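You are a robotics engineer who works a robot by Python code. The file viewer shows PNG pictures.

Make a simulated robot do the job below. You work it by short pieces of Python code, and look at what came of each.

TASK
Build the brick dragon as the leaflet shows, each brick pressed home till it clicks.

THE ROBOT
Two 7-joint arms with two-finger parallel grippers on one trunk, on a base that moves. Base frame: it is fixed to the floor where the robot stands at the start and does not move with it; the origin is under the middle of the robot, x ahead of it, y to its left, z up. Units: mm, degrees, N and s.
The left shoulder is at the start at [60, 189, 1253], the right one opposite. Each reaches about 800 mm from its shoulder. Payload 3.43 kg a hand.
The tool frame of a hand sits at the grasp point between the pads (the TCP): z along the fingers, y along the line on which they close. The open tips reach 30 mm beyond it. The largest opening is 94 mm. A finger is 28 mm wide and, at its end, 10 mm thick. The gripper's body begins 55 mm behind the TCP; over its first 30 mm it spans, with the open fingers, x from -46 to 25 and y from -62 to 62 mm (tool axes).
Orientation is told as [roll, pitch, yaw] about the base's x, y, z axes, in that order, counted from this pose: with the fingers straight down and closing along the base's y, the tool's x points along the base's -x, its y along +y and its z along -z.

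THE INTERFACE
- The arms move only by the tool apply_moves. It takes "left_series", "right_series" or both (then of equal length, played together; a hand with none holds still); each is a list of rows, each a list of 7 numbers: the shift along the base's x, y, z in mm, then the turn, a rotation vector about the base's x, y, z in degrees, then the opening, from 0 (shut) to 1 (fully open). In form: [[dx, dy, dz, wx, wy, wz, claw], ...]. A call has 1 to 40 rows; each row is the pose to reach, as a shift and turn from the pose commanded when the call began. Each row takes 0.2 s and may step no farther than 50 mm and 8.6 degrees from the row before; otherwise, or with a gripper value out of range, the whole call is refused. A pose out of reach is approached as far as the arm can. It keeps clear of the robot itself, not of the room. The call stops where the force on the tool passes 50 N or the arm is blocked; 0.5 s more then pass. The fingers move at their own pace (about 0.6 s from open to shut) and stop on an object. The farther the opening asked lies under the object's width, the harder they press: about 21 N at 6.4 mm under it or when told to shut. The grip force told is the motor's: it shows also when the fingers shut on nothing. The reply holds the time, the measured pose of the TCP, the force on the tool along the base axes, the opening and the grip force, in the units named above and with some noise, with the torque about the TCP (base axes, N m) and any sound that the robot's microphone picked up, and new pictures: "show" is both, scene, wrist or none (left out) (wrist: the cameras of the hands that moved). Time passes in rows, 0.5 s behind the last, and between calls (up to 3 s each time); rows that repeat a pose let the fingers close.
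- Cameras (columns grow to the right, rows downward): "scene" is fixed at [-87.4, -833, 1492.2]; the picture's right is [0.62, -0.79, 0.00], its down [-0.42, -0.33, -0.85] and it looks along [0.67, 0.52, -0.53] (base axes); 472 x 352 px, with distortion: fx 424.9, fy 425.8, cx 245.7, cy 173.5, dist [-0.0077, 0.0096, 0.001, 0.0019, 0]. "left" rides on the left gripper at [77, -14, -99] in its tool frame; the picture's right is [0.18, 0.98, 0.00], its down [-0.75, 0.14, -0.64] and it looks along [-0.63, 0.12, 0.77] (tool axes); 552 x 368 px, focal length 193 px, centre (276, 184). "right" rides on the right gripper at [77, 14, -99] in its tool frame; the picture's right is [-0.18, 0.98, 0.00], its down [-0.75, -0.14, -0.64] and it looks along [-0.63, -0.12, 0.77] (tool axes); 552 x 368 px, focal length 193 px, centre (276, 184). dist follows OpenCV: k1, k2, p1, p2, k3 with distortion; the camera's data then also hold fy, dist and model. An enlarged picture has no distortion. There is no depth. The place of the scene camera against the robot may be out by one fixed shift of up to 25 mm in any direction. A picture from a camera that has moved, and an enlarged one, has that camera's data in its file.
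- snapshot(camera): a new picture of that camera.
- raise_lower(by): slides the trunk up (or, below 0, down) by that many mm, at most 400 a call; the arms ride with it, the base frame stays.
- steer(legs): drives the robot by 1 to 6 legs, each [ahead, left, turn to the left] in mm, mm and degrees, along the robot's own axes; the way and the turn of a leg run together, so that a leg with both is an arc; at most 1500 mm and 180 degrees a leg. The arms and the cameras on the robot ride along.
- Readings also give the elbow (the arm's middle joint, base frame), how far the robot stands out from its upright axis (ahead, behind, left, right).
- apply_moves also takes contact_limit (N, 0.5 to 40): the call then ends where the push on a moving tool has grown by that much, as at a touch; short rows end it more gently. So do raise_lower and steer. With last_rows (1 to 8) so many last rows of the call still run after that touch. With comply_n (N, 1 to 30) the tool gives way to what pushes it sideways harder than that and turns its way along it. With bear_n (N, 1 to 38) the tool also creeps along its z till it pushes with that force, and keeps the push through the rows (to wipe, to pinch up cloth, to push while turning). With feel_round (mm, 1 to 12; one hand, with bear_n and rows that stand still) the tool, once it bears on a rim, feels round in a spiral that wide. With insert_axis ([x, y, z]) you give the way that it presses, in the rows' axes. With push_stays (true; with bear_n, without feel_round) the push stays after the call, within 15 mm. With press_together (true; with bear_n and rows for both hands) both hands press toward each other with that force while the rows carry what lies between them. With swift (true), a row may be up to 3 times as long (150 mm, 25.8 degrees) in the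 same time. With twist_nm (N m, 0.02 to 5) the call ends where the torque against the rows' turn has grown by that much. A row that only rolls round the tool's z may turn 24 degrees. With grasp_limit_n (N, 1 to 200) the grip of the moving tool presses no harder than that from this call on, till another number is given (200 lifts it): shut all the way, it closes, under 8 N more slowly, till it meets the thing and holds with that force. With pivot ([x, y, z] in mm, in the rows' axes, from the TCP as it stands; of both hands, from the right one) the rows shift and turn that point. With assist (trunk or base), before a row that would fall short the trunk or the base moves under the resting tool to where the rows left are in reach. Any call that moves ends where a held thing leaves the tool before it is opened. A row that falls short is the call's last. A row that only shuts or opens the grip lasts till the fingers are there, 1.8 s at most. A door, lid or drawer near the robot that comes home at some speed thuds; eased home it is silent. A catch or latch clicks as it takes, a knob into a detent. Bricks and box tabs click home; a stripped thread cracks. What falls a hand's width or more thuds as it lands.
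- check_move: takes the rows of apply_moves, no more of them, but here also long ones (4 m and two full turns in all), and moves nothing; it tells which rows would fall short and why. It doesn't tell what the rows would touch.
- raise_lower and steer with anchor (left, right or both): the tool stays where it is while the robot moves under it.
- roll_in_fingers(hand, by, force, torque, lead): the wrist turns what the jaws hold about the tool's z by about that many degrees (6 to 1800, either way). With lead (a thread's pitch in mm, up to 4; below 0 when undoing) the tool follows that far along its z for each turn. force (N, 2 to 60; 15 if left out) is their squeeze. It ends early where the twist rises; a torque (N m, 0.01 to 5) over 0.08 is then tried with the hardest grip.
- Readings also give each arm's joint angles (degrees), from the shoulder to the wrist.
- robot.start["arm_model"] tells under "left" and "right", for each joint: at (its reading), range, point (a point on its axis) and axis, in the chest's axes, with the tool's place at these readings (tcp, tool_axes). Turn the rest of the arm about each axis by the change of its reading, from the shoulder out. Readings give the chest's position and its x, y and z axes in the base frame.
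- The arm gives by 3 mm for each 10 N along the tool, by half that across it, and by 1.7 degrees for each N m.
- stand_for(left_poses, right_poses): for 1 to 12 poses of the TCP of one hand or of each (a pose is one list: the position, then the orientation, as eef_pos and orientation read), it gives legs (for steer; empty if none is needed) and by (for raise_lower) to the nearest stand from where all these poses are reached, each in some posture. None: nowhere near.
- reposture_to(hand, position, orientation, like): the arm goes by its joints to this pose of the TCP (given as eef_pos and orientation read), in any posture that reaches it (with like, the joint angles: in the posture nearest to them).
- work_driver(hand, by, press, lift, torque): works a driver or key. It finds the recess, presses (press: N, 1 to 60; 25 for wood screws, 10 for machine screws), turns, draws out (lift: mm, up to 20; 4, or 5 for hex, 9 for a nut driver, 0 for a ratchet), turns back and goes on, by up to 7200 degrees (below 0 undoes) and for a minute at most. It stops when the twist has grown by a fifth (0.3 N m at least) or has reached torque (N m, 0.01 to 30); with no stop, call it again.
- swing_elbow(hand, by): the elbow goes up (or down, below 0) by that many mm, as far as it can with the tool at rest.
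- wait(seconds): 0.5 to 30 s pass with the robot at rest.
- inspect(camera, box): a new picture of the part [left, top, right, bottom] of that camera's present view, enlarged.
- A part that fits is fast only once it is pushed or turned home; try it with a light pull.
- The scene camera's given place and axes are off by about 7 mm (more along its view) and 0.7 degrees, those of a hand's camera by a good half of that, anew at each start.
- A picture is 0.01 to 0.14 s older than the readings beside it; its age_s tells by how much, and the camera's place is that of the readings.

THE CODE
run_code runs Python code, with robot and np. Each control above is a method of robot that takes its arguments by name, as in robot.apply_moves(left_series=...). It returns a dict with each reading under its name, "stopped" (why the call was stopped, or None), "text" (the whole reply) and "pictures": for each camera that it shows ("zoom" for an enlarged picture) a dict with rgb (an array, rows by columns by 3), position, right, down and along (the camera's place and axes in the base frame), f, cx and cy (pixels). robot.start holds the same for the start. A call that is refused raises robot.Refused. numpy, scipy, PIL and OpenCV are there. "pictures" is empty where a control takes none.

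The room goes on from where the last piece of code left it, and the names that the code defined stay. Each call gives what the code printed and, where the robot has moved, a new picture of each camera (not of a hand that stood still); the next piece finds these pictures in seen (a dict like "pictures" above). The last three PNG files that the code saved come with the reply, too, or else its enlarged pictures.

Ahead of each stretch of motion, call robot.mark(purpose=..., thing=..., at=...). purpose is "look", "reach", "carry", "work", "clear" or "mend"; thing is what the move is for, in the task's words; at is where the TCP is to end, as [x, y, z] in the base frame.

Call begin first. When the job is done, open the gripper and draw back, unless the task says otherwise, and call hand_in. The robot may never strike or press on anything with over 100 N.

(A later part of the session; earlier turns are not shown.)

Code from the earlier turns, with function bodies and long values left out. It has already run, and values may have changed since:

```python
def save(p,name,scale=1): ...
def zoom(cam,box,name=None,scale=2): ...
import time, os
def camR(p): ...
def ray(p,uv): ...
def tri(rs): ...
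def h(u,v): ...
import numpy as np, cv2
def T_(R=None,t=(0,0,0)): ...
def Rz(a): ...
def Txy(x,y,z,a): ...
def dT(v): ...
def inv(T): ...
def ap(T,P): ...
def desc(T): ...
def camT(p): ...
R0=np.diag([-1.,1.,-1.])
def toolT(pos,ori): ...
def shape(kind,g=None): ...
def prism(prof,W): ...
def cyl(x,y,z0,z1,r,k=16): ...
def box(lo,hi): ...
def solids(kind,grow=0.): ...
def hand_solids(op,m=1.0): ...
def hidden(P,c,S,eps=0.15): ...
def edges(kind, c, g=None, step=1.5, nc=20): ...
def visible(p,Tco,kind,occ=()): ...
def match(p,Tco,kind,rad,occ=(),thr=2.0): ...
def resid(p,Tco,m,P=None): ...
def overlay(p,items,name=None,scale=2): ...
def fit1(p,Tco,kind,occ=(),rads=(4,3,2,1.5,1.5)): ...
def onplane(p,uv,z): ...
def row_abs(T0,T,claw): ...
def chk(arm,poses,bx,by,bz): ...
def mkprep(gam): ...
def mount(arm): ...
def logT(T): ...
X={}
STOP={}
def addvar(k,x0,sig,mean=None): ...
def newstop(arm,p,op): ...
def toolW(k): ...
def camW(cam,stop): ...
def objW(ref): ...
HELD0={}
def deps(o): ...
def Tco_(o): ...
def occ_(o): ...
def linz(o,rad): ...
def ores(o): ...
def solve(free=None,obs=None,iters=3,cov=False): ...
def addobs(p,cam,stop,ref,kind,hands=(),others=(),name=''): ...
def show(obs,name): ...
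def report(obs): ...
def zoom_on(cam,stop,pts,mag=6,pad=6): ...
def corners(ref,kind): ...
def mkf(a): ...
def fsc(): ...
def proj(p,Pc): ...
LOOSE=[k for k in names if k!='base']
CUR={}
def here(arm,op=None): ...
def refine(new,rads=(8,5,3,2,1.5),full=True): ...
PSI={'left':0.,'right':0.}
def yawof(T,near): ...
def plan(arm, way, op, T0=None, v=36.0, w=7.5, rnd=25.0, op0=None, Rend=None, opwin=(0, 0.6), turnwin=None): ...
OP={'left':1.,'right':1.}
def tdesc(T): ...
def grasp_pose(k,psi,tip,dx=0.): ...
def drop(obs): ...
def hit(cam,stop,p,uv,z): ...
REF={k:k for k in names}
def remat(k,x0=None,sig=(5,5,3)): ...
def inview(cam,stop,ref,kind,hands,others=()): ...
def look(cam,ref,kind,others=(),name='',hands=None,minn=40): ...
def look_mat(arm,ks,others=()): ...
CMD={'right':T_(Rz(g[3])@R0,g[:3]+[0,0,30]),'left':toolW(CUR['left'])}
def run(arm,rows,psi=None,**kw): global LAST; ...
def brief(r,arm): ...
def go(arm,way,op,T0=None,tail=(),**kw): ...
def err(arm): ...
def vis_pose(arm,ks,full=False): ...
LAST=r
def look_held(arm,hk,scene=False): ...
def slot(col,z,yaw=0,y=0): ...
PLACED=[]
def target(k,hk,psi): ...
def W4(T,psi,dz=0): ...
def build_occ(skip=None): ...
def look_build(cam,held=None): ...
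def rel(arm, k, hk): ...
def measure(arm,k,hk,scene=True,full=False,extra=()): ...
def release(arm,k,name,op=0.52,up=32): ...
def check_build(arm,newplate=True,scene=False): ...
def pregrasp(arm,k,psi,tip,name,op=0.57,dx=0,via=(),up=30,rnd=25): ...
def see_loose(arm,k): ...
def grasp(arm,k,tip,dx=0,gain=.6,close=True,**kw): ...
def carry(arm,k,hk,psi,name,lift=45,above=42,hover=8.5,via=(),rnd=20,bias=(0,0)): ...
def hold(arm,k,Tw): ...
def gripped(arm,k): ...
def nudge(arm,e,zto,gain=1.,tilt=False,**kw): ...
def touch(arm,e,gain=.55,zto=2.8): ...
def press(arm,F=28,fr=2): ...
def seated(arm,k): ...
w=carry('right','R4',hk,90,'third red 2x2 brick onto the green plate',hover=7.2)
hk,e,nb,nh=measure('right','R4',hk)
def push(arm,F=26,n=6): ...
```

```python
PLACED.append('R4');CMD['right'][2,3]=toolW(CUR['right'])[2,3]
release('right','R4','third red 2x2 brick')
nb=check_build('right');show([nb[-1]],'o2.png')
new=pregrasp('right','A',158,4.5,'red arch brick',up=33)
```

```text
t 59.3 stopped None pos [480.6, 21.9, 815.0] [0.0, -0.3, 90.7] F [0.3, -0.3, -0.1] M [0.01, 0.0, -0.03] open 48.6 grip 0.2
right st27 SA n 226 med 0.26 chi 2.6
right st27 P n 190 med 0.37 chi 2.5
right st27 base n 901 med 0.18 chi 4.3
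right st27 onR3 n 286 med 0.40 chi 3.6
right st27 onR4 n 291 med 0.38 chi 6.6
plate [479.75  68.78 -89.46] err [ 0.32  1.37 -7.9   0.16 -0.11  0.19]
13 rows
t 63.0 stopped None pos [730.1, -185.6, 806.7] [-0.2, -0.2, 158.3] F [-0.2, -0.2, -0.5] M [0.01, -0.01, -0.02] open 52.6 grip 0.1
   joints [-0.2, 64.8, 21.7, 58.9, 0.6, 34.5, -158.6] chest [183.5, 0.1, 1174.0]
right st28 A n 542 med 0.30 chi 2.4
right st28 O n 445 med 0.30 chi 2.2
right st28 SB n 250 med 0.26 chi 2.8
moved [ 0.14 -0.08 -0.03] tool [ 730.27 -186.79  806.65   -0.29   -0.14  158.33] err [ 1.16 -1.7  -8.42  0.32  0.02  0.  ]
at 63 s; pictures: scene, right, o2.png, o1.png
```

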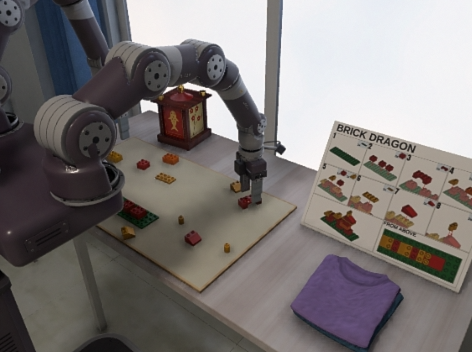

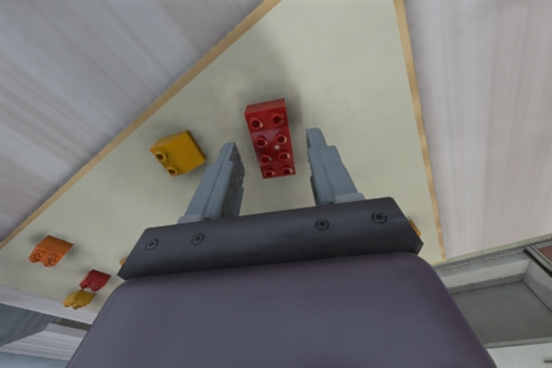

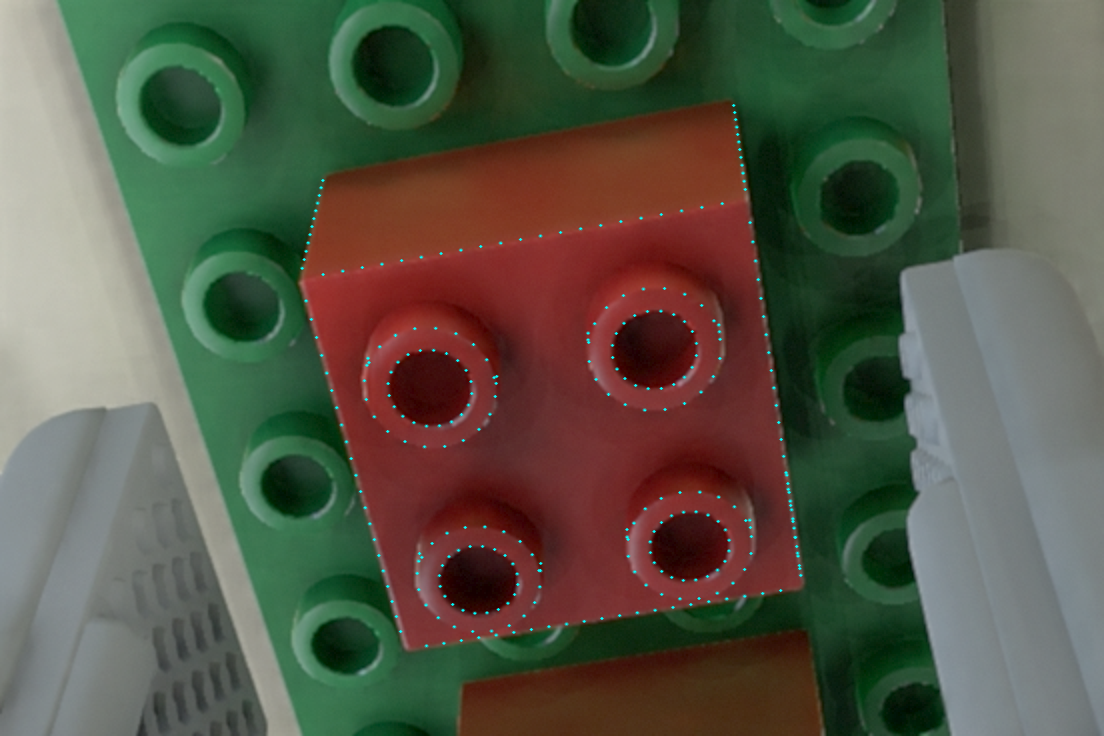

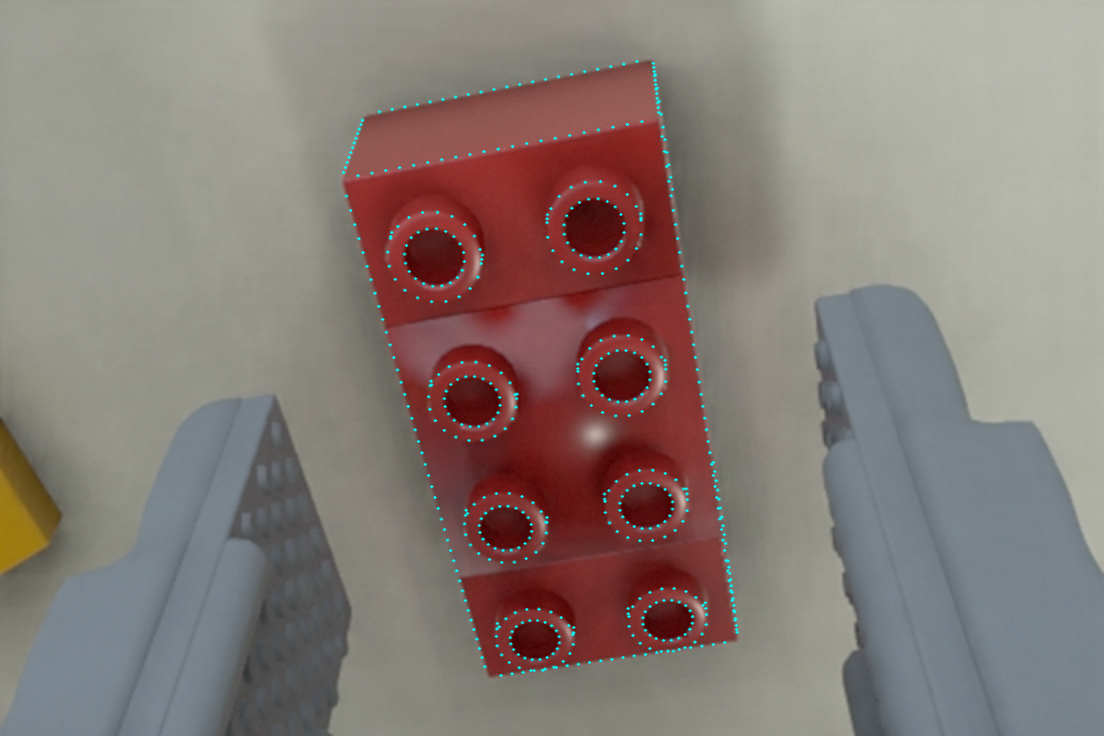

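```python
CMD['right'][2,3]-=8.1
def release(arm,k,name,op=0.52,up=32,unload=0.):
    c=W4(CMD[arm],PSI[arm]);robot.mark(purpose='clear',thing=name,at=[float(c[0]),float(c[1]),float(c[2]+up+unload)])
    u=float(unload);rows=[[0,0,u,0,0,0,OP[arm]]] if u else []
    rows+=[[0,0,u,0,0,0,op]]+[[0,0,float(u+up*f),0,0,0,op] for f in (.15,.5,.85,1)]
    return run(arm,rows)
def after_push(arm):
    d=0.335*LAST[arm+'_ft_force'][2];CMD[arm][2,3]=toolW(CUR[arm])[2,3]-d;return max(d-.5,0)
hk=grasp('right','A',4.5,gain=.4)
assert 28<LAST['right_opening']<32.5
LOOSE.remove('A')
```

```text
t 64.7 stopped None pos [729.0, -184.2, 783.2] [-0.1, -0.3, 158.3] F [1.2, -1.1, -0.3] M [0.0, -0.02, 0.0] open 31.4 grip 21.3
right st29 O n 444 med 0.31 chi 1.8
right st29 SB n 245 med 0.29 chi 3.4
right st29 hA_76 n 463 med 0.34 chi 4.3
in hand [ -0.23   0.03 -34.85  -0.37  -0.17 179.68] world [ 729.8  -185.22  748.06   -0.19    0.12  -21.99] err [ 0.93 -0.79  0.84  0.27  0.2   0.04]
at 65 s; pictures: scene, right, o2.png
```

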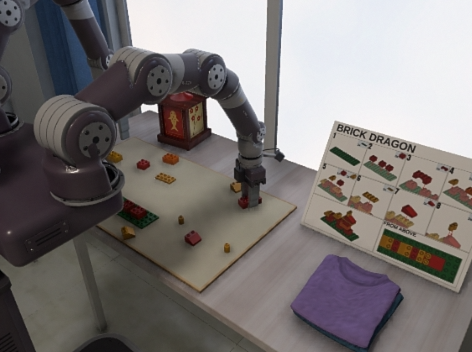

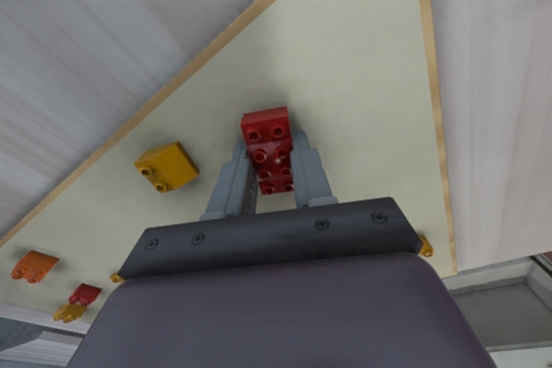

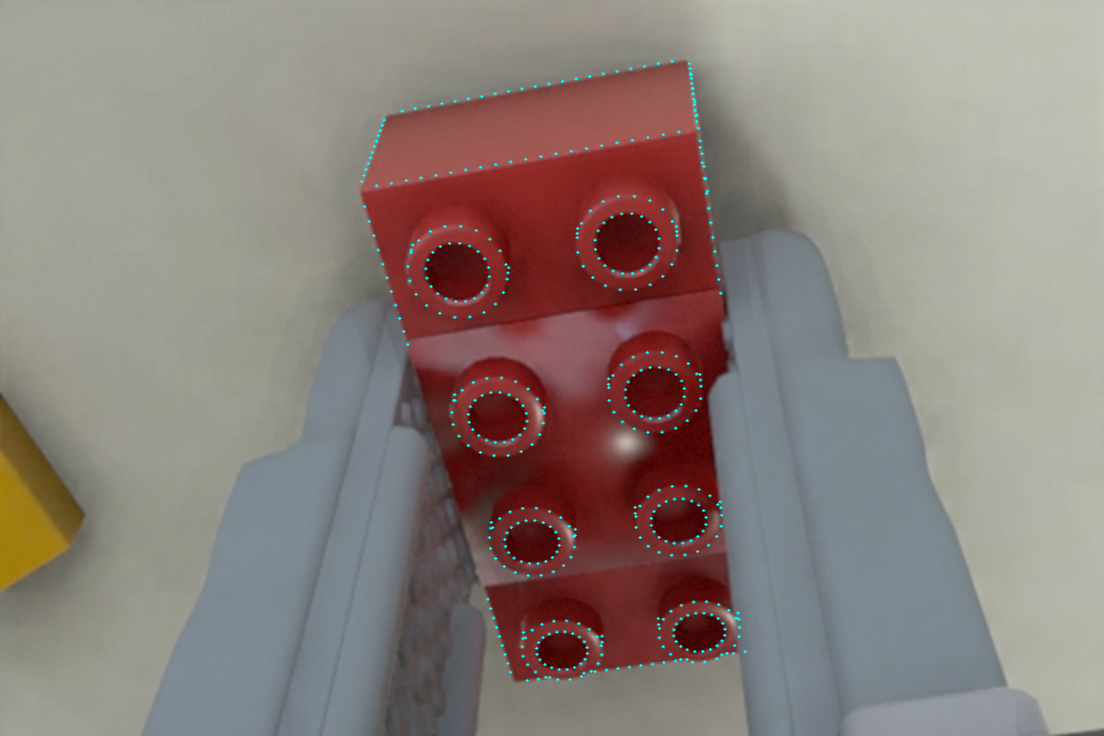

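```python
t0=time.time();sd=solve(iters=3,cov=True);print(time.time()-t0)
for k in ['scene','left','right','z','fing',REF['base']]: print(k,X[k].round(2),sd[k].round(2))
print('stops',np.array([X[k] for k in STOP]).std(0).round(2),np.array([X[k] for k in STOP]).mean(0).round(2))
print('in hand',desc(T_(R0)@HELD0[hk]@dT(X[hk])),'err',err('right'))
e0=err('right');CMD['right'][2,3]+=e0[2]*.5
w=carry('right','A',hk,90,'red arch onto the first two red bricks',hover=7.5,lift=55,above=40)
hk,e,nb,nh=measure('right','A',hk,extra=['SA','P'])
```

```text
3.3758726119995117
scene [-9.35 -3.84  9.38  0.22 -0.48 -0.35] [0.76 0.22 0.27 0.01 0.04 0.02]
left [ 0.75 -0.62  1.53 -0.07 -0.11  0.13] [0.22 0.24 0.4  0.06 0.06 0.06]
right [ 2.05  3.59 -3.91  0.29  0.12  0.05] [0.1  0.07 0.06 0.02 0.03 0.03]
z [748.04] [0.14]
fing [13.85 30.17 48.06] [0.11 0.24 0.14]
base_72 [479.69  68.44 -89.4 ] [0.15 0.15 0.05]
stops [0.56 0.71 0.61 0.07 0.1  0.05] [-0.09 -0.1  -0.    0.   -0.03 -0.  ]
in hand [ -0.13   0.01 -34.98  -0.36  -0.19 179.77] err [ 1.2  -0.9   1.41  0.3   0.27  0.02]
t 68.6 stopped None pos [479.7, 100.7, 816.1] [-0.2, -0.2, 90.5] F [-0.3, 0.7, -0.1] M [-0.03, 0.0, -0.02] open 30.9 grip 20.8
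   joints [-50.7, 44.7, 37.0, 84.5, -0.3, 13.3, -39.6]
right st30 base n 486 med 0.18 chi 3.2
right st30 onR3 n 155 med 0.52 chi 4.6
right st30 onR4 n 196 med 0.27 chi 1.6
right st30 P n 523 med 0.32 chi 2.0
right st30 hA_78 n 449 med 0.26 chi 1.5
tool [478.91 100.56 814.63  -0.41  -0.32  90.67] err [-0.24  0.11 -1.48  0.33 -0.41 -0.17] slip [ 0.01  0.05  0.05 -0.09  0.01 -0.06] plate [479.69  68.44 -89.39]
brick minus seat [-0.15  0.18  6.06  0.14  0.04 -0.24]
at 69 s; pictures: scene, right, o1.png, o2.png
```

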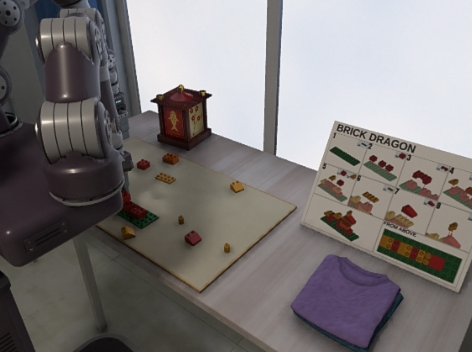

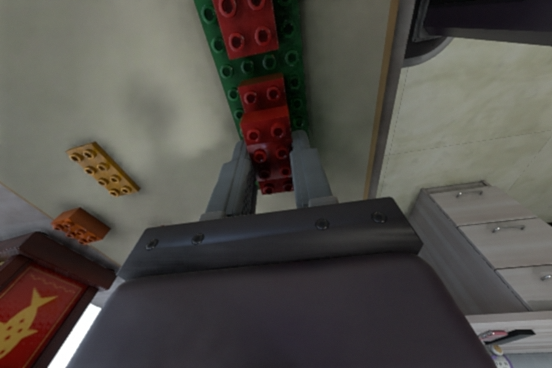

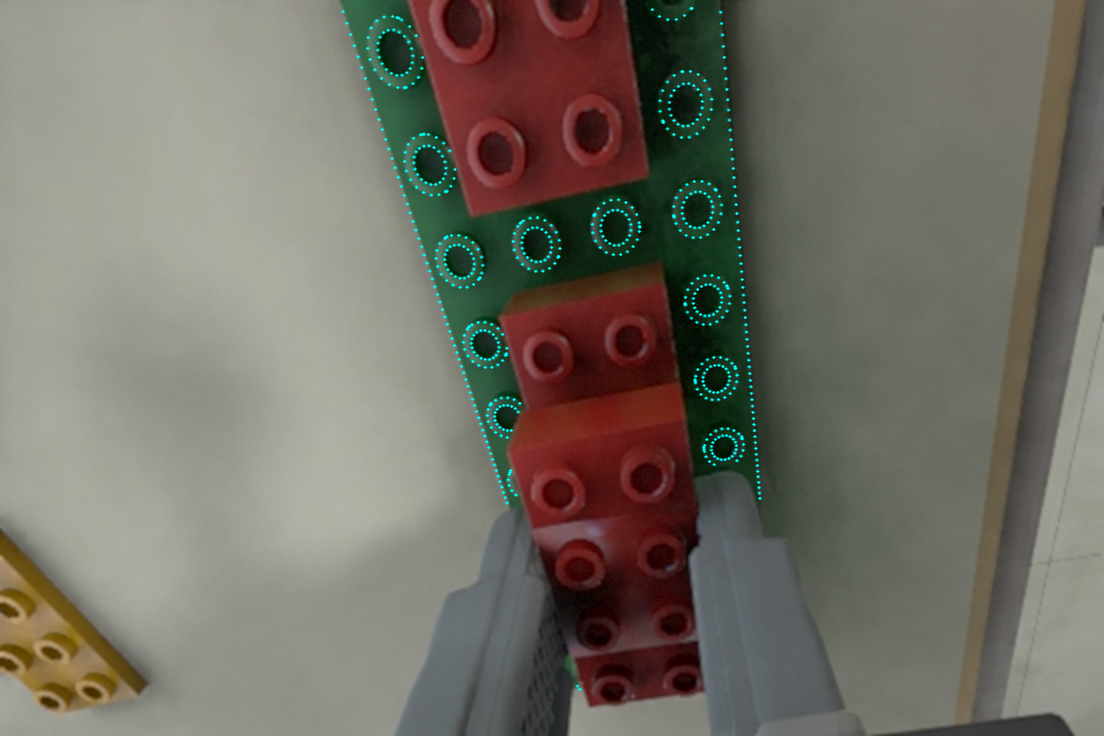

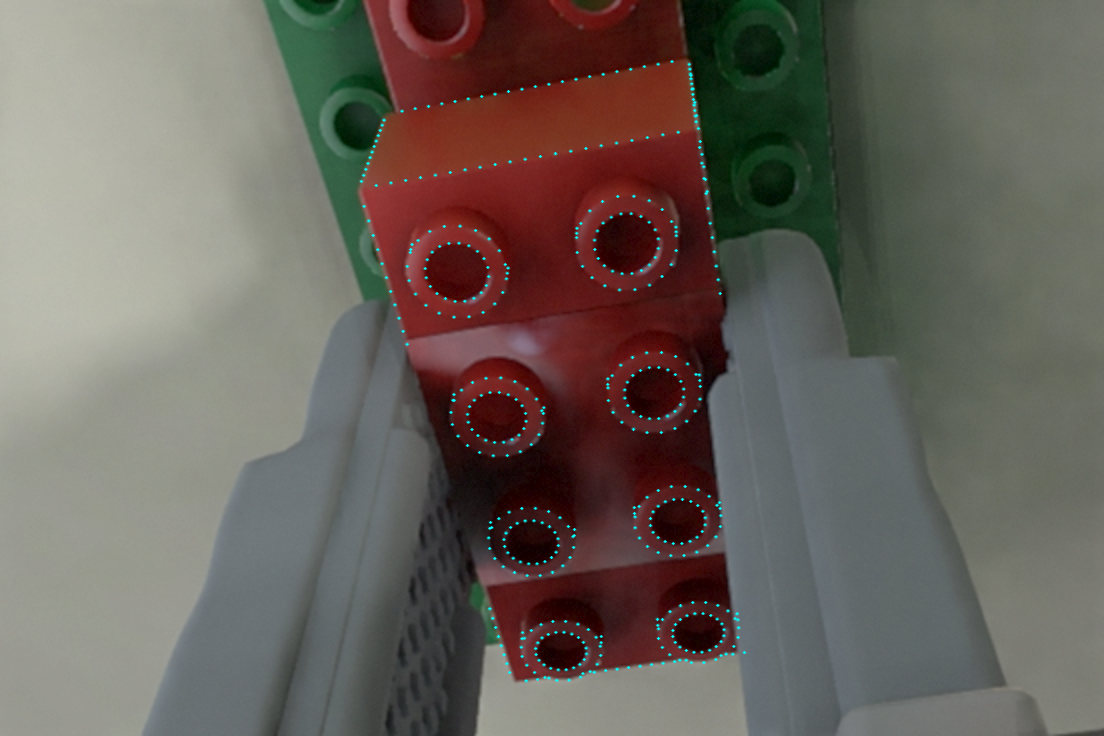

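```python
BIAS=np.array([-.05,.15,0,0,0,0])
robot.mark(purpose='work',thing='press the red arch home',at=[float(x) for x in w[:3]])
touch('right',e,gain=.5,zto=2.6)
hk,e,nb,nh=measure('right','A',hk)
if e[2]<3.65:
    r=push('right');nb,nh=seated('right','A')
```

```text
touch [ 0.05 -0.02 -3.46  0.    0.    0.12]
t 69.7 stopped None pos [480.5, 101.7, 813.1] [-0.2, -0.2, 90.5] F [0.1, 0.0, -0.9] M [-0.02, 0.01, 0.0] open 30.9 grip 20.9
right st31 base n 508 med 0.21 chi 3.9
right st31 onR3 n 155 med 0.48 chi 3.8
right st31 onR4 n 189 med 0.23 chi 1.0
right st31 hA_80 n 449 med 0.25 chi 1.3
tool [479.08 100.97 812.08  -0.27  -0.22  90.62] err [-0.12  0.54 -0.57  0.23 -0.27 -0.33] slip [ 0.02 -0.01  0.03 -0.02  0.01 -0.  ] plate [479.69  68.44 -89.39]
brick minus seat [-0.08  0.51  3.54  0.06  0.2  -0.29]
t 71.1 stopped None pos [478.9, 101.7, 808.1] [-0.3, -0.2, 90.5] F [-2.1, -5.3, 27.9] M [-0.14, 0.07, -0.04] open 31.1 grip 21.0
   >> left_mean force: [0.26, -0.06, -0.04]
   >> right_mean force: [-0.97, -3.56, 18.13]
   >> heard: click
right st32 O n 379 med 0.42 chi 1.1
right st32 P n 529 med 0.32 chi 0.7
right st32 base n 495 med 0.21 chi 4.2
right st32 onR3 n 185 med 0.46 chi 4.9
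right st32 onR4 n 199 med 0.24 chi 1.7
right st32 base n 495 med 0.21 chi 4.2
right st32 onR3 n 185 med 0.46 chi 4.9
right st32 onR4 n 199 med 0.24 chi 1.7
right st32 A n 416 med 0.25 chi 0.1
plate [479.48  68.94 -89.57] slid [-0.21  0.5  -0.18] brick vs slot [-0.04 -0.03 -0.32 -0.13 -0.05 -0.15] tool [479.   101.23 807.84  -0.44  -0.24  90.58]
at 71 s; pictures: scene, right, o1.png, o2.png
```

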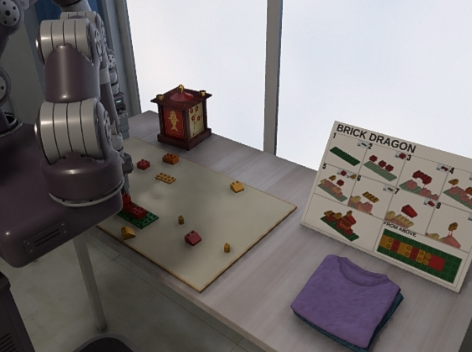

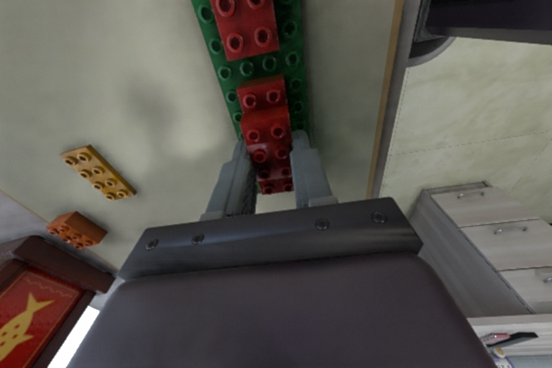

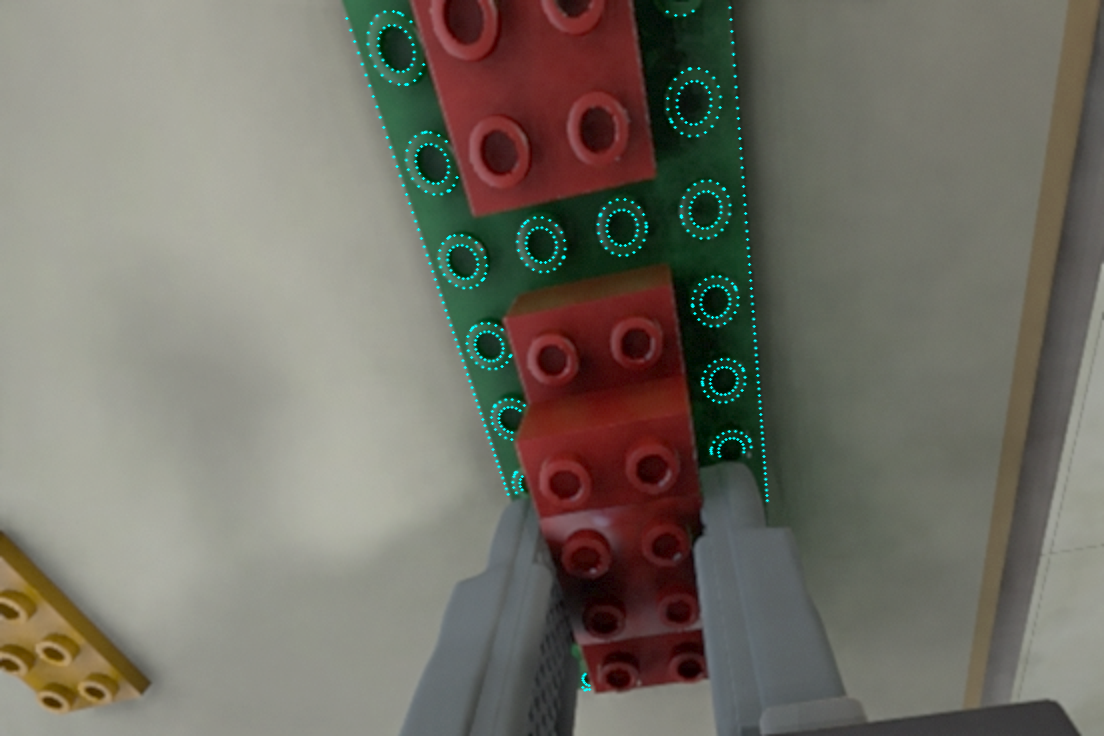

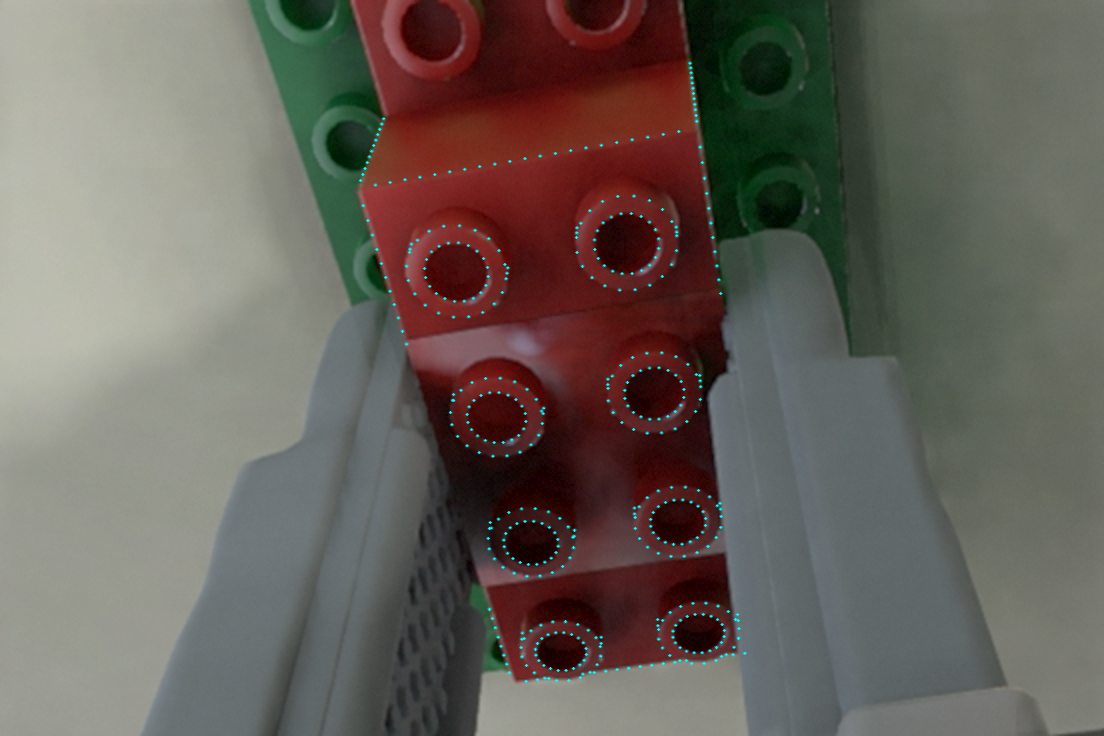

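```python
PLACED.append('A');u=after_push('right');print(u)
release('right','A','red arch',unload=u)
nb=check_build('right');show([nb[-1]],'o2.png')
CMD['right'][2,3]+=0.7*err('right')[2]
g=grasp_pose(REF['SA'],-27,4.5,-.5);print(g)
for way in ([g+[0,0,50,0],g+[0,0,33,0]],[g+[0,0,50,0],g]):
    rows,_=plan('right',way,.57,T0=CMD['right']);print(len(rows),robot.check_move(right_series=rows)['text'])
```

```text
8.8465
t 73.6 stopped None pos [479.6, 99.3, 840.1] [-0.3, -0.1, 91.1] F [0.3, 0.0, -0.1] M [-0.03, 0.0, 0.03] open 49.3 grip 0.1
right st33 O n 414 med 0.34 chi 1.0
right st33 P n 532 med 0.28 chi 0.6
right st33 base n 822 med 0.20 chi 3.3
right st33 onR3 n 153 med 0.41 chi 5.5
right st33 onR4 n 232 med 0.25 chi 3.0
right st33 onA n 504 med 0.31 chi 3.0
plate [479.65  68.92 -89.49] err [-0.27 -1.02  0.43  0.29 -0.37  0.11]
[410.58989375 -19.10667058 782.53648583 -27.44052665]
20 every row is in reach
20 every row is in reach
at 74 s; pictures: scene, right, o2.png
```

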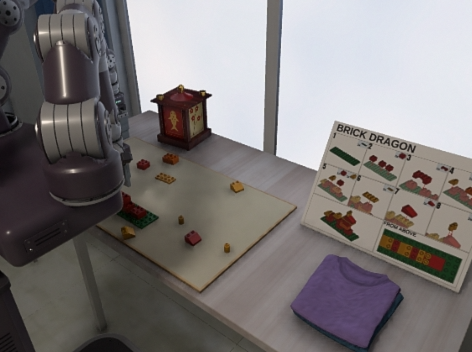

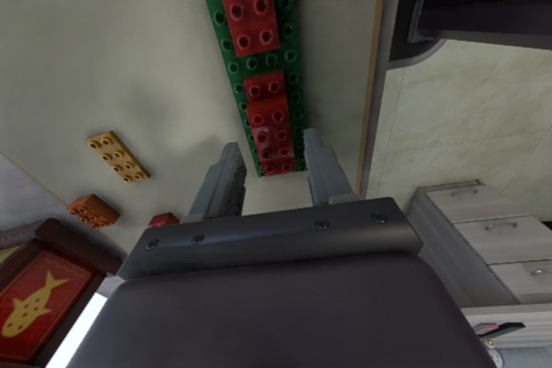

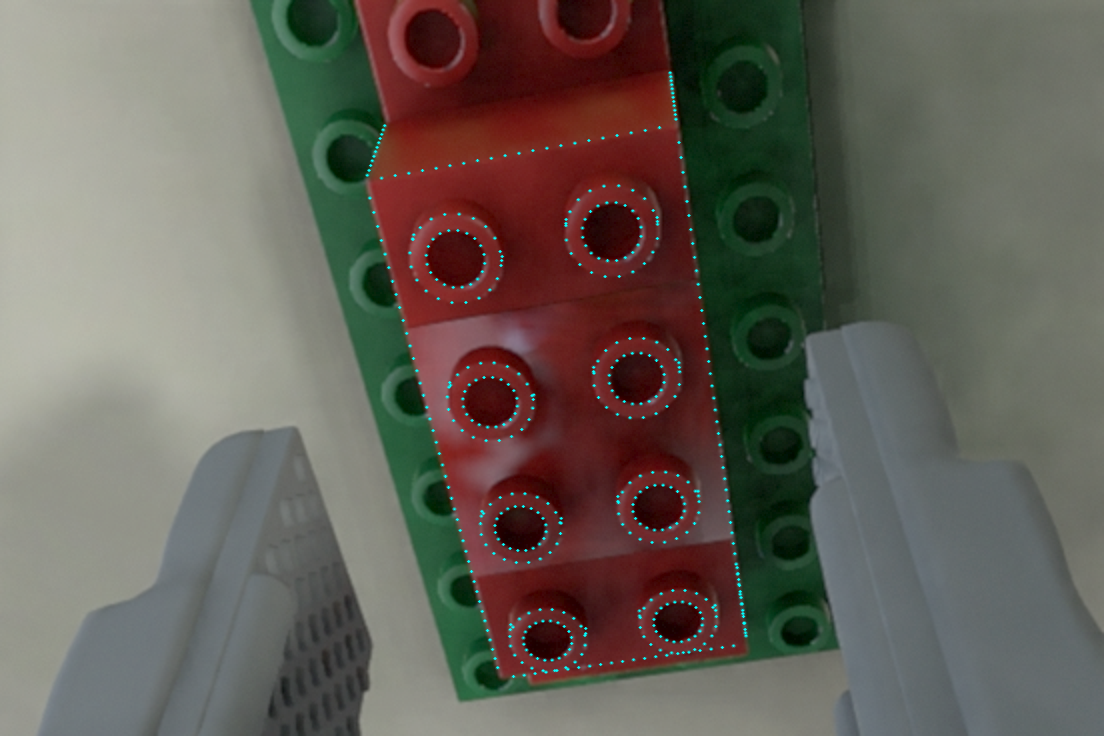

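```python
new=pregrasp('right','SA',-27,4.5,'yellow slope for the tail',up=33,dx=-.5)
```

```text
19 rows
t 77.9 stopped None pos [411.6, -19.2, 814.5] [-0.3, -0.1, -27.7] F [0.1, 0.3, -0.2] M [-0.01, -0.02, 0.01] open 53.2 grip 0.0
   joints [-45.2, 12.9, 78.3, 86.5, -5.7, 2.4, 78.6] chest [183.4, 0.2, 1172.0]
right st34 SA n 262 med 0.28 chi 3.4
right st34 O n 201 med 0.33 chi 4.4
right st34 P n 199 med 0.31 chi 1.9
moved [ 0.14 -0.13  0.07] tool [411.02 -20.38 814.6   -0.2   -0.42 -27.62] err [ 0.43 -1.27 -0.93 -0.37 -0.27 -0.18]
at 78 s; pictures: scene, right, o1.png
```

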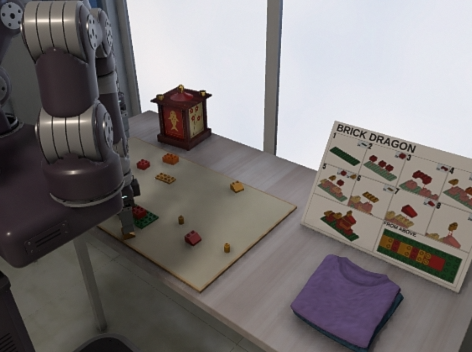

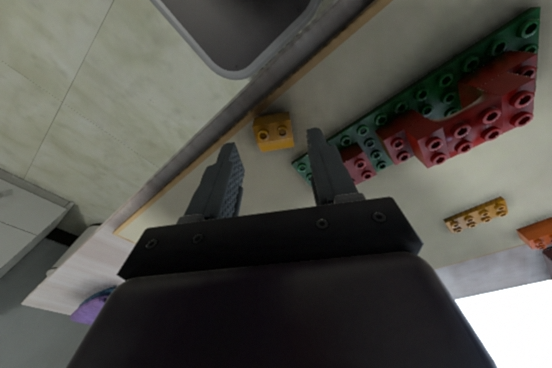

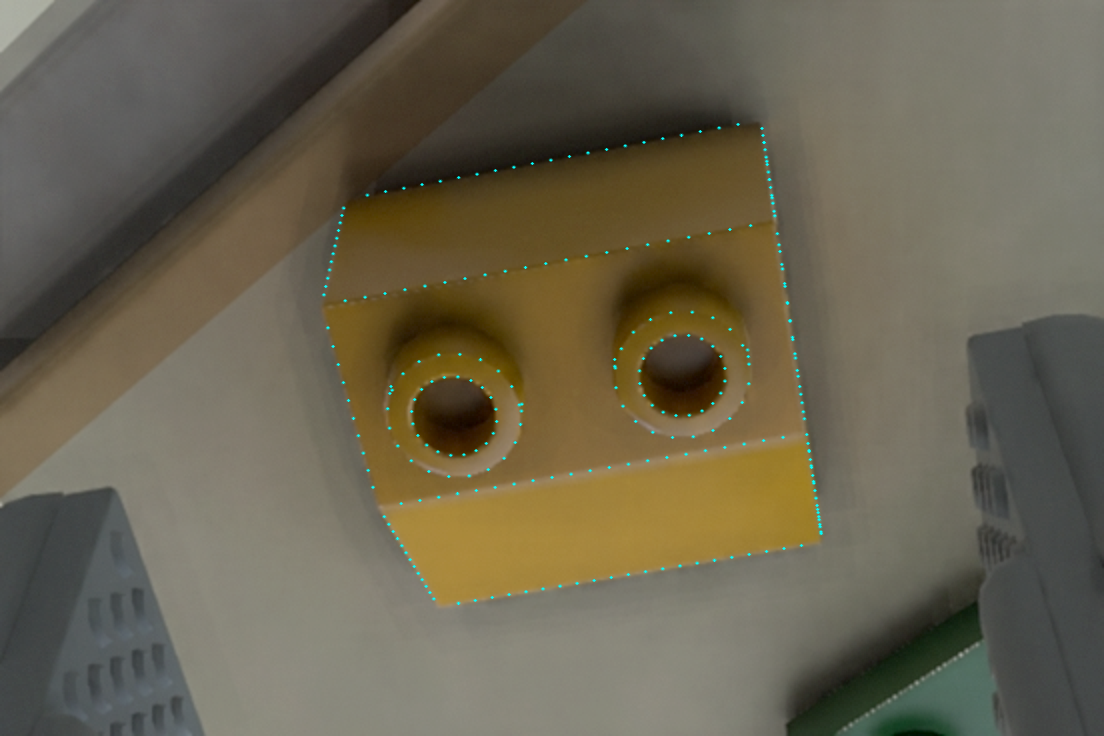

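```python
CMD['right'][2,3]+=0.5*err('right')[2]
grasp('right','SA',4.5,dx=-.3,gain=.5,close=False,contact_limit=8)
new=see_loose('right','SA')
def intool(arm,k): 
    T=inv(toolW(CUR[arm])@T_(R0))@objW(('mat',REF[k]));print('brick in tool',desc(T));return T
T=intool('right','SA')
```

```text
t 79.6 stopped None pos [411.6, -17.2, 783.7] [-0.3, -0.2, -27.6] F [-1.1, 0.1, 0.1] M [0.02, 0.01, 0.01] open 53.2 grip 0.0
right st35 SA n 253 med 0.28 chi 2.1
right st35 O n 53 med 0.13 chi 1.5
right st35 P n 179 med 0.47 chi 3.2
moved [ 0.28  0.23 -0.01] tool [411.8  -18.45 783.98  -0.21  -0.27 -27.61] err [ 1.11  0.24  1.44 -0.31 -0.14 -0.24]
brick in tool [ -0.12  -0.73 -35.94   0.21   0.27   0.24]
at 80 s; pictures: scene, right, o1.png
```

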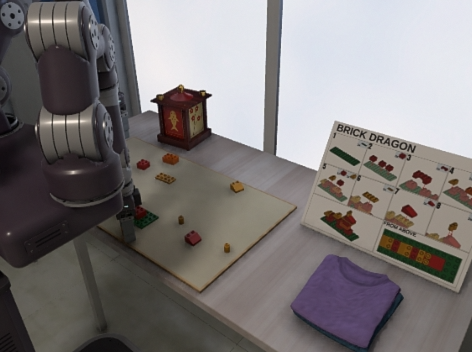

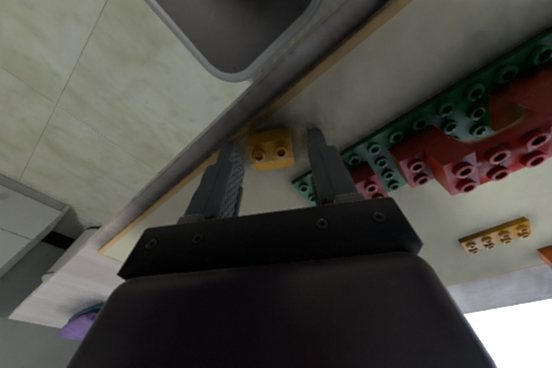

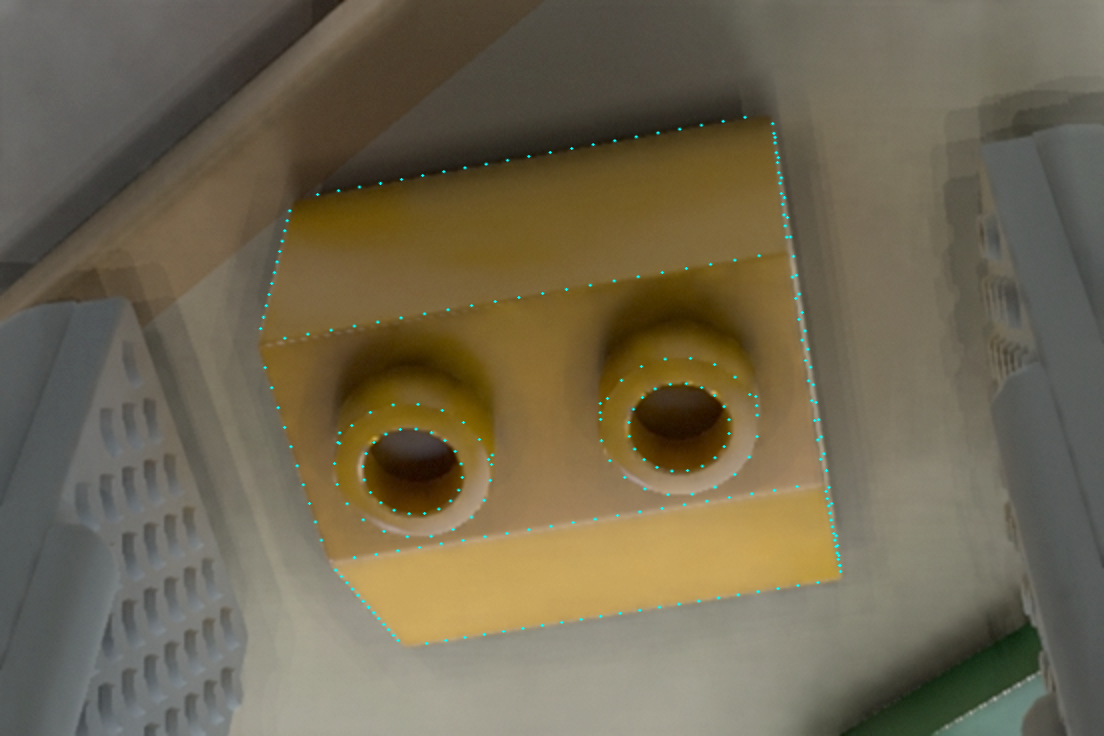

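```python
r=run('right',[[0,0,-1.,0,0,0,.5],[0,0,-1.,0,0,0,0]])
hk=gripped('right','SA')
assert 28<LAST['right_opening']<32.5
LOOSE.remove('SA')
w=carry('right','SA',hk,90,'yellow slope onto the tail',hover=8,lift=62,above=50,bias=(0,2.6),rnd=18)
hk,e,nb,nh=measure('right','SA',hk,extra=['O','P'])
```

```text
t 80.5 stopped None pos [411.6, -17.7, 781.6] [0.0, -0.2, -27.6] F [0.2, -0.4, 3.8] M [-0.02, 0.06, 0.01] open 31.0 grip 20.6
right st36 O n 53 med 0.40 chi 4.1
right st36 P n 180 med 0.51 chi 3.5
right st36 base n 532 med 0.17 chi 1.0
right st36 onR3 n 112 med 0.44 chi 4.2
right st36 onA n 290 med 0.35 chi 1.9
right st36 hSA_91 n 181 med 0.34 chi 2.1
in hand [ -0.23   0.06 -34.44   0.39   0.38   0.29] world [411.59 -18.55 748.09   0.47  -0.08 -27.31] err [ 0.82  0.07  1.   -0.14 -0.44 -0.23]
t 85.5 stopped None pos [479.3, 152.8, 817.7] [-0.2, -0.3, 90.1] F [0.1, -0.2, -1.4] M [-0.03, -0.01, 0.03] open 31.0 grip 20.8
   joints [-55.3, 44.1, 44.1, 67.7, -0.1, 23.8, -34.5]
right st37 base n 327 med 0.21 chi 4.0
right st37 onA n 497 med 0.24 chi 1.3
right st37 O n 413 med 0.39 chi 0.7
right st37 P n 503 med 0.31 chi 1.3
right st37 hSA_93 n 163 med 0.30 chi 1.8
tool [478.28 152.02 816.48  -0.18  -0.34  90.01] err [-0.48  0.5   0.4   0.34 -0.18 -0.22] slip [-0.08  0.06  0.05  0.16 -0.02  0.06] plate [479.65  68.92 -89.49]
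brick minus seat [-0.67  2.99  8.45 -0.03  0.38 -0.16]
at 85 s; pictures: scene, right, o1.png, o2.png
```

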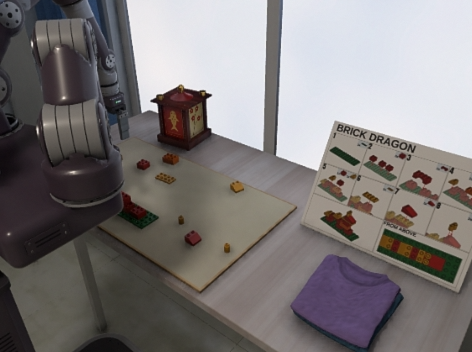

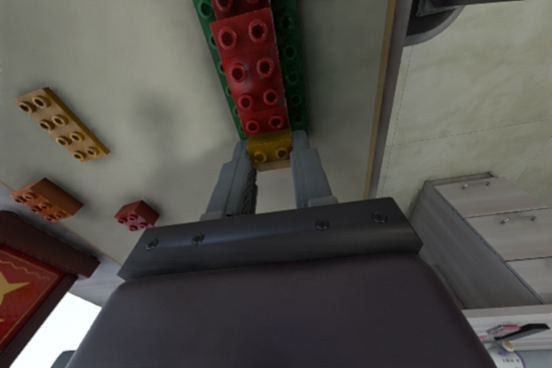

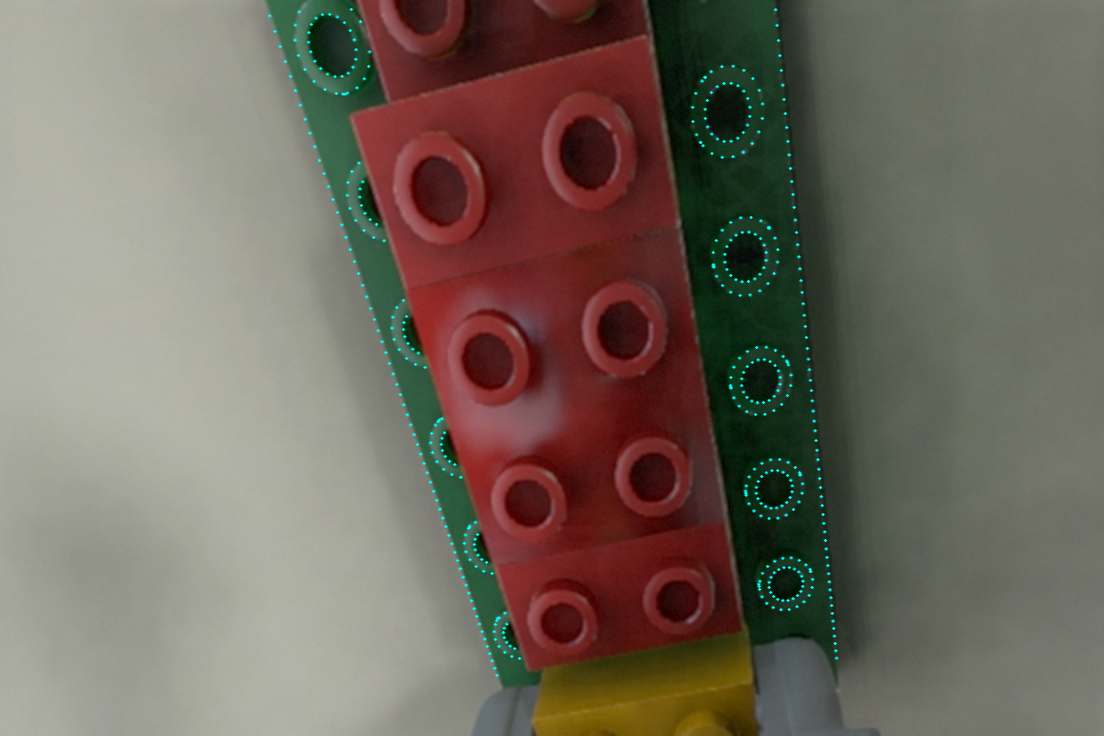

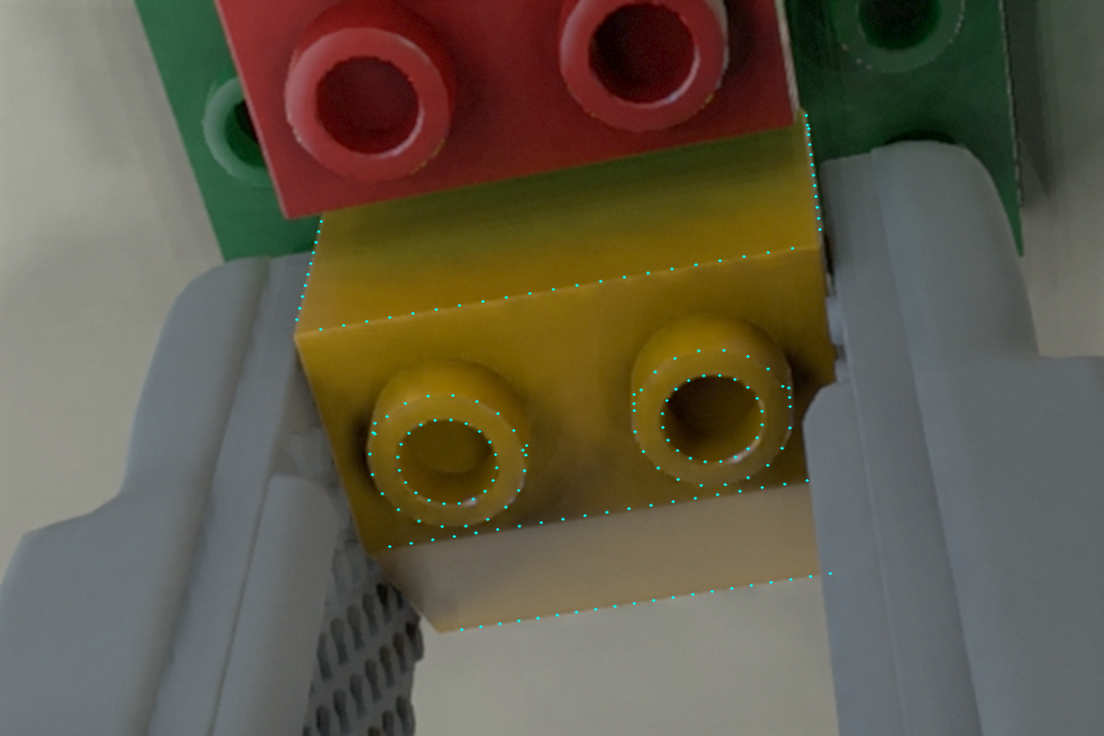

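```python
def touch2(arm,d,e,zto=2.6,yaw=0.,lim=6):
    dz=zto-e[2];top=max(e[2]-5.6,0.3)
    rows=[[float(x) for x in (d[0]*a,d[1]*a,z,0,0,yaw*a)]+[OP[arm]] for a,z in ((.8,-top*.5),(1,-top),(1,(-top+dz)/2),(1,dz))]
    return run(arm,rows,contact_limit=lim)
robot.mark(purpose='work',thing='press the tail slope home',at=[float(x) for x in w[:3]])
touch2('right',(.4,-2.7),e,yaw=.1)
hk,e,nb,nh=measure('right','SA',hk)
```

```text
t 86.4 stopped None pos [478.6, 148.4, 812.7] [-0.1, -0.2, 90.4] F [-0.2, -0.7, 1.8] M [-0.05, 0.0, -0.01] open 31.0 grip 21.0
right st38 base n 355 med 0.20 chi 3.8
right st38 onR3 n 54 med 0.26 chi 2.7
right st38 onA n 498 med 0.23 chi 2.0
right st38 hSA_95 n 143 med 0.37 chi 1.9
tool [478.86 149.06 811.26  -0.12  -0.28  90.46] err [-0.3   0.24  1.03  0.28 -0.11  0.13] slip [ 0.03 -0.02 -0.04  0.03 -0.01  0.04] plate [479.65  68.92 -89.49]
brick minus seat [-0.11  0.03  3.19 -0.07  0.46  0.33]
at 86 s; pictures: scene, right, o1.png, o2.png
```

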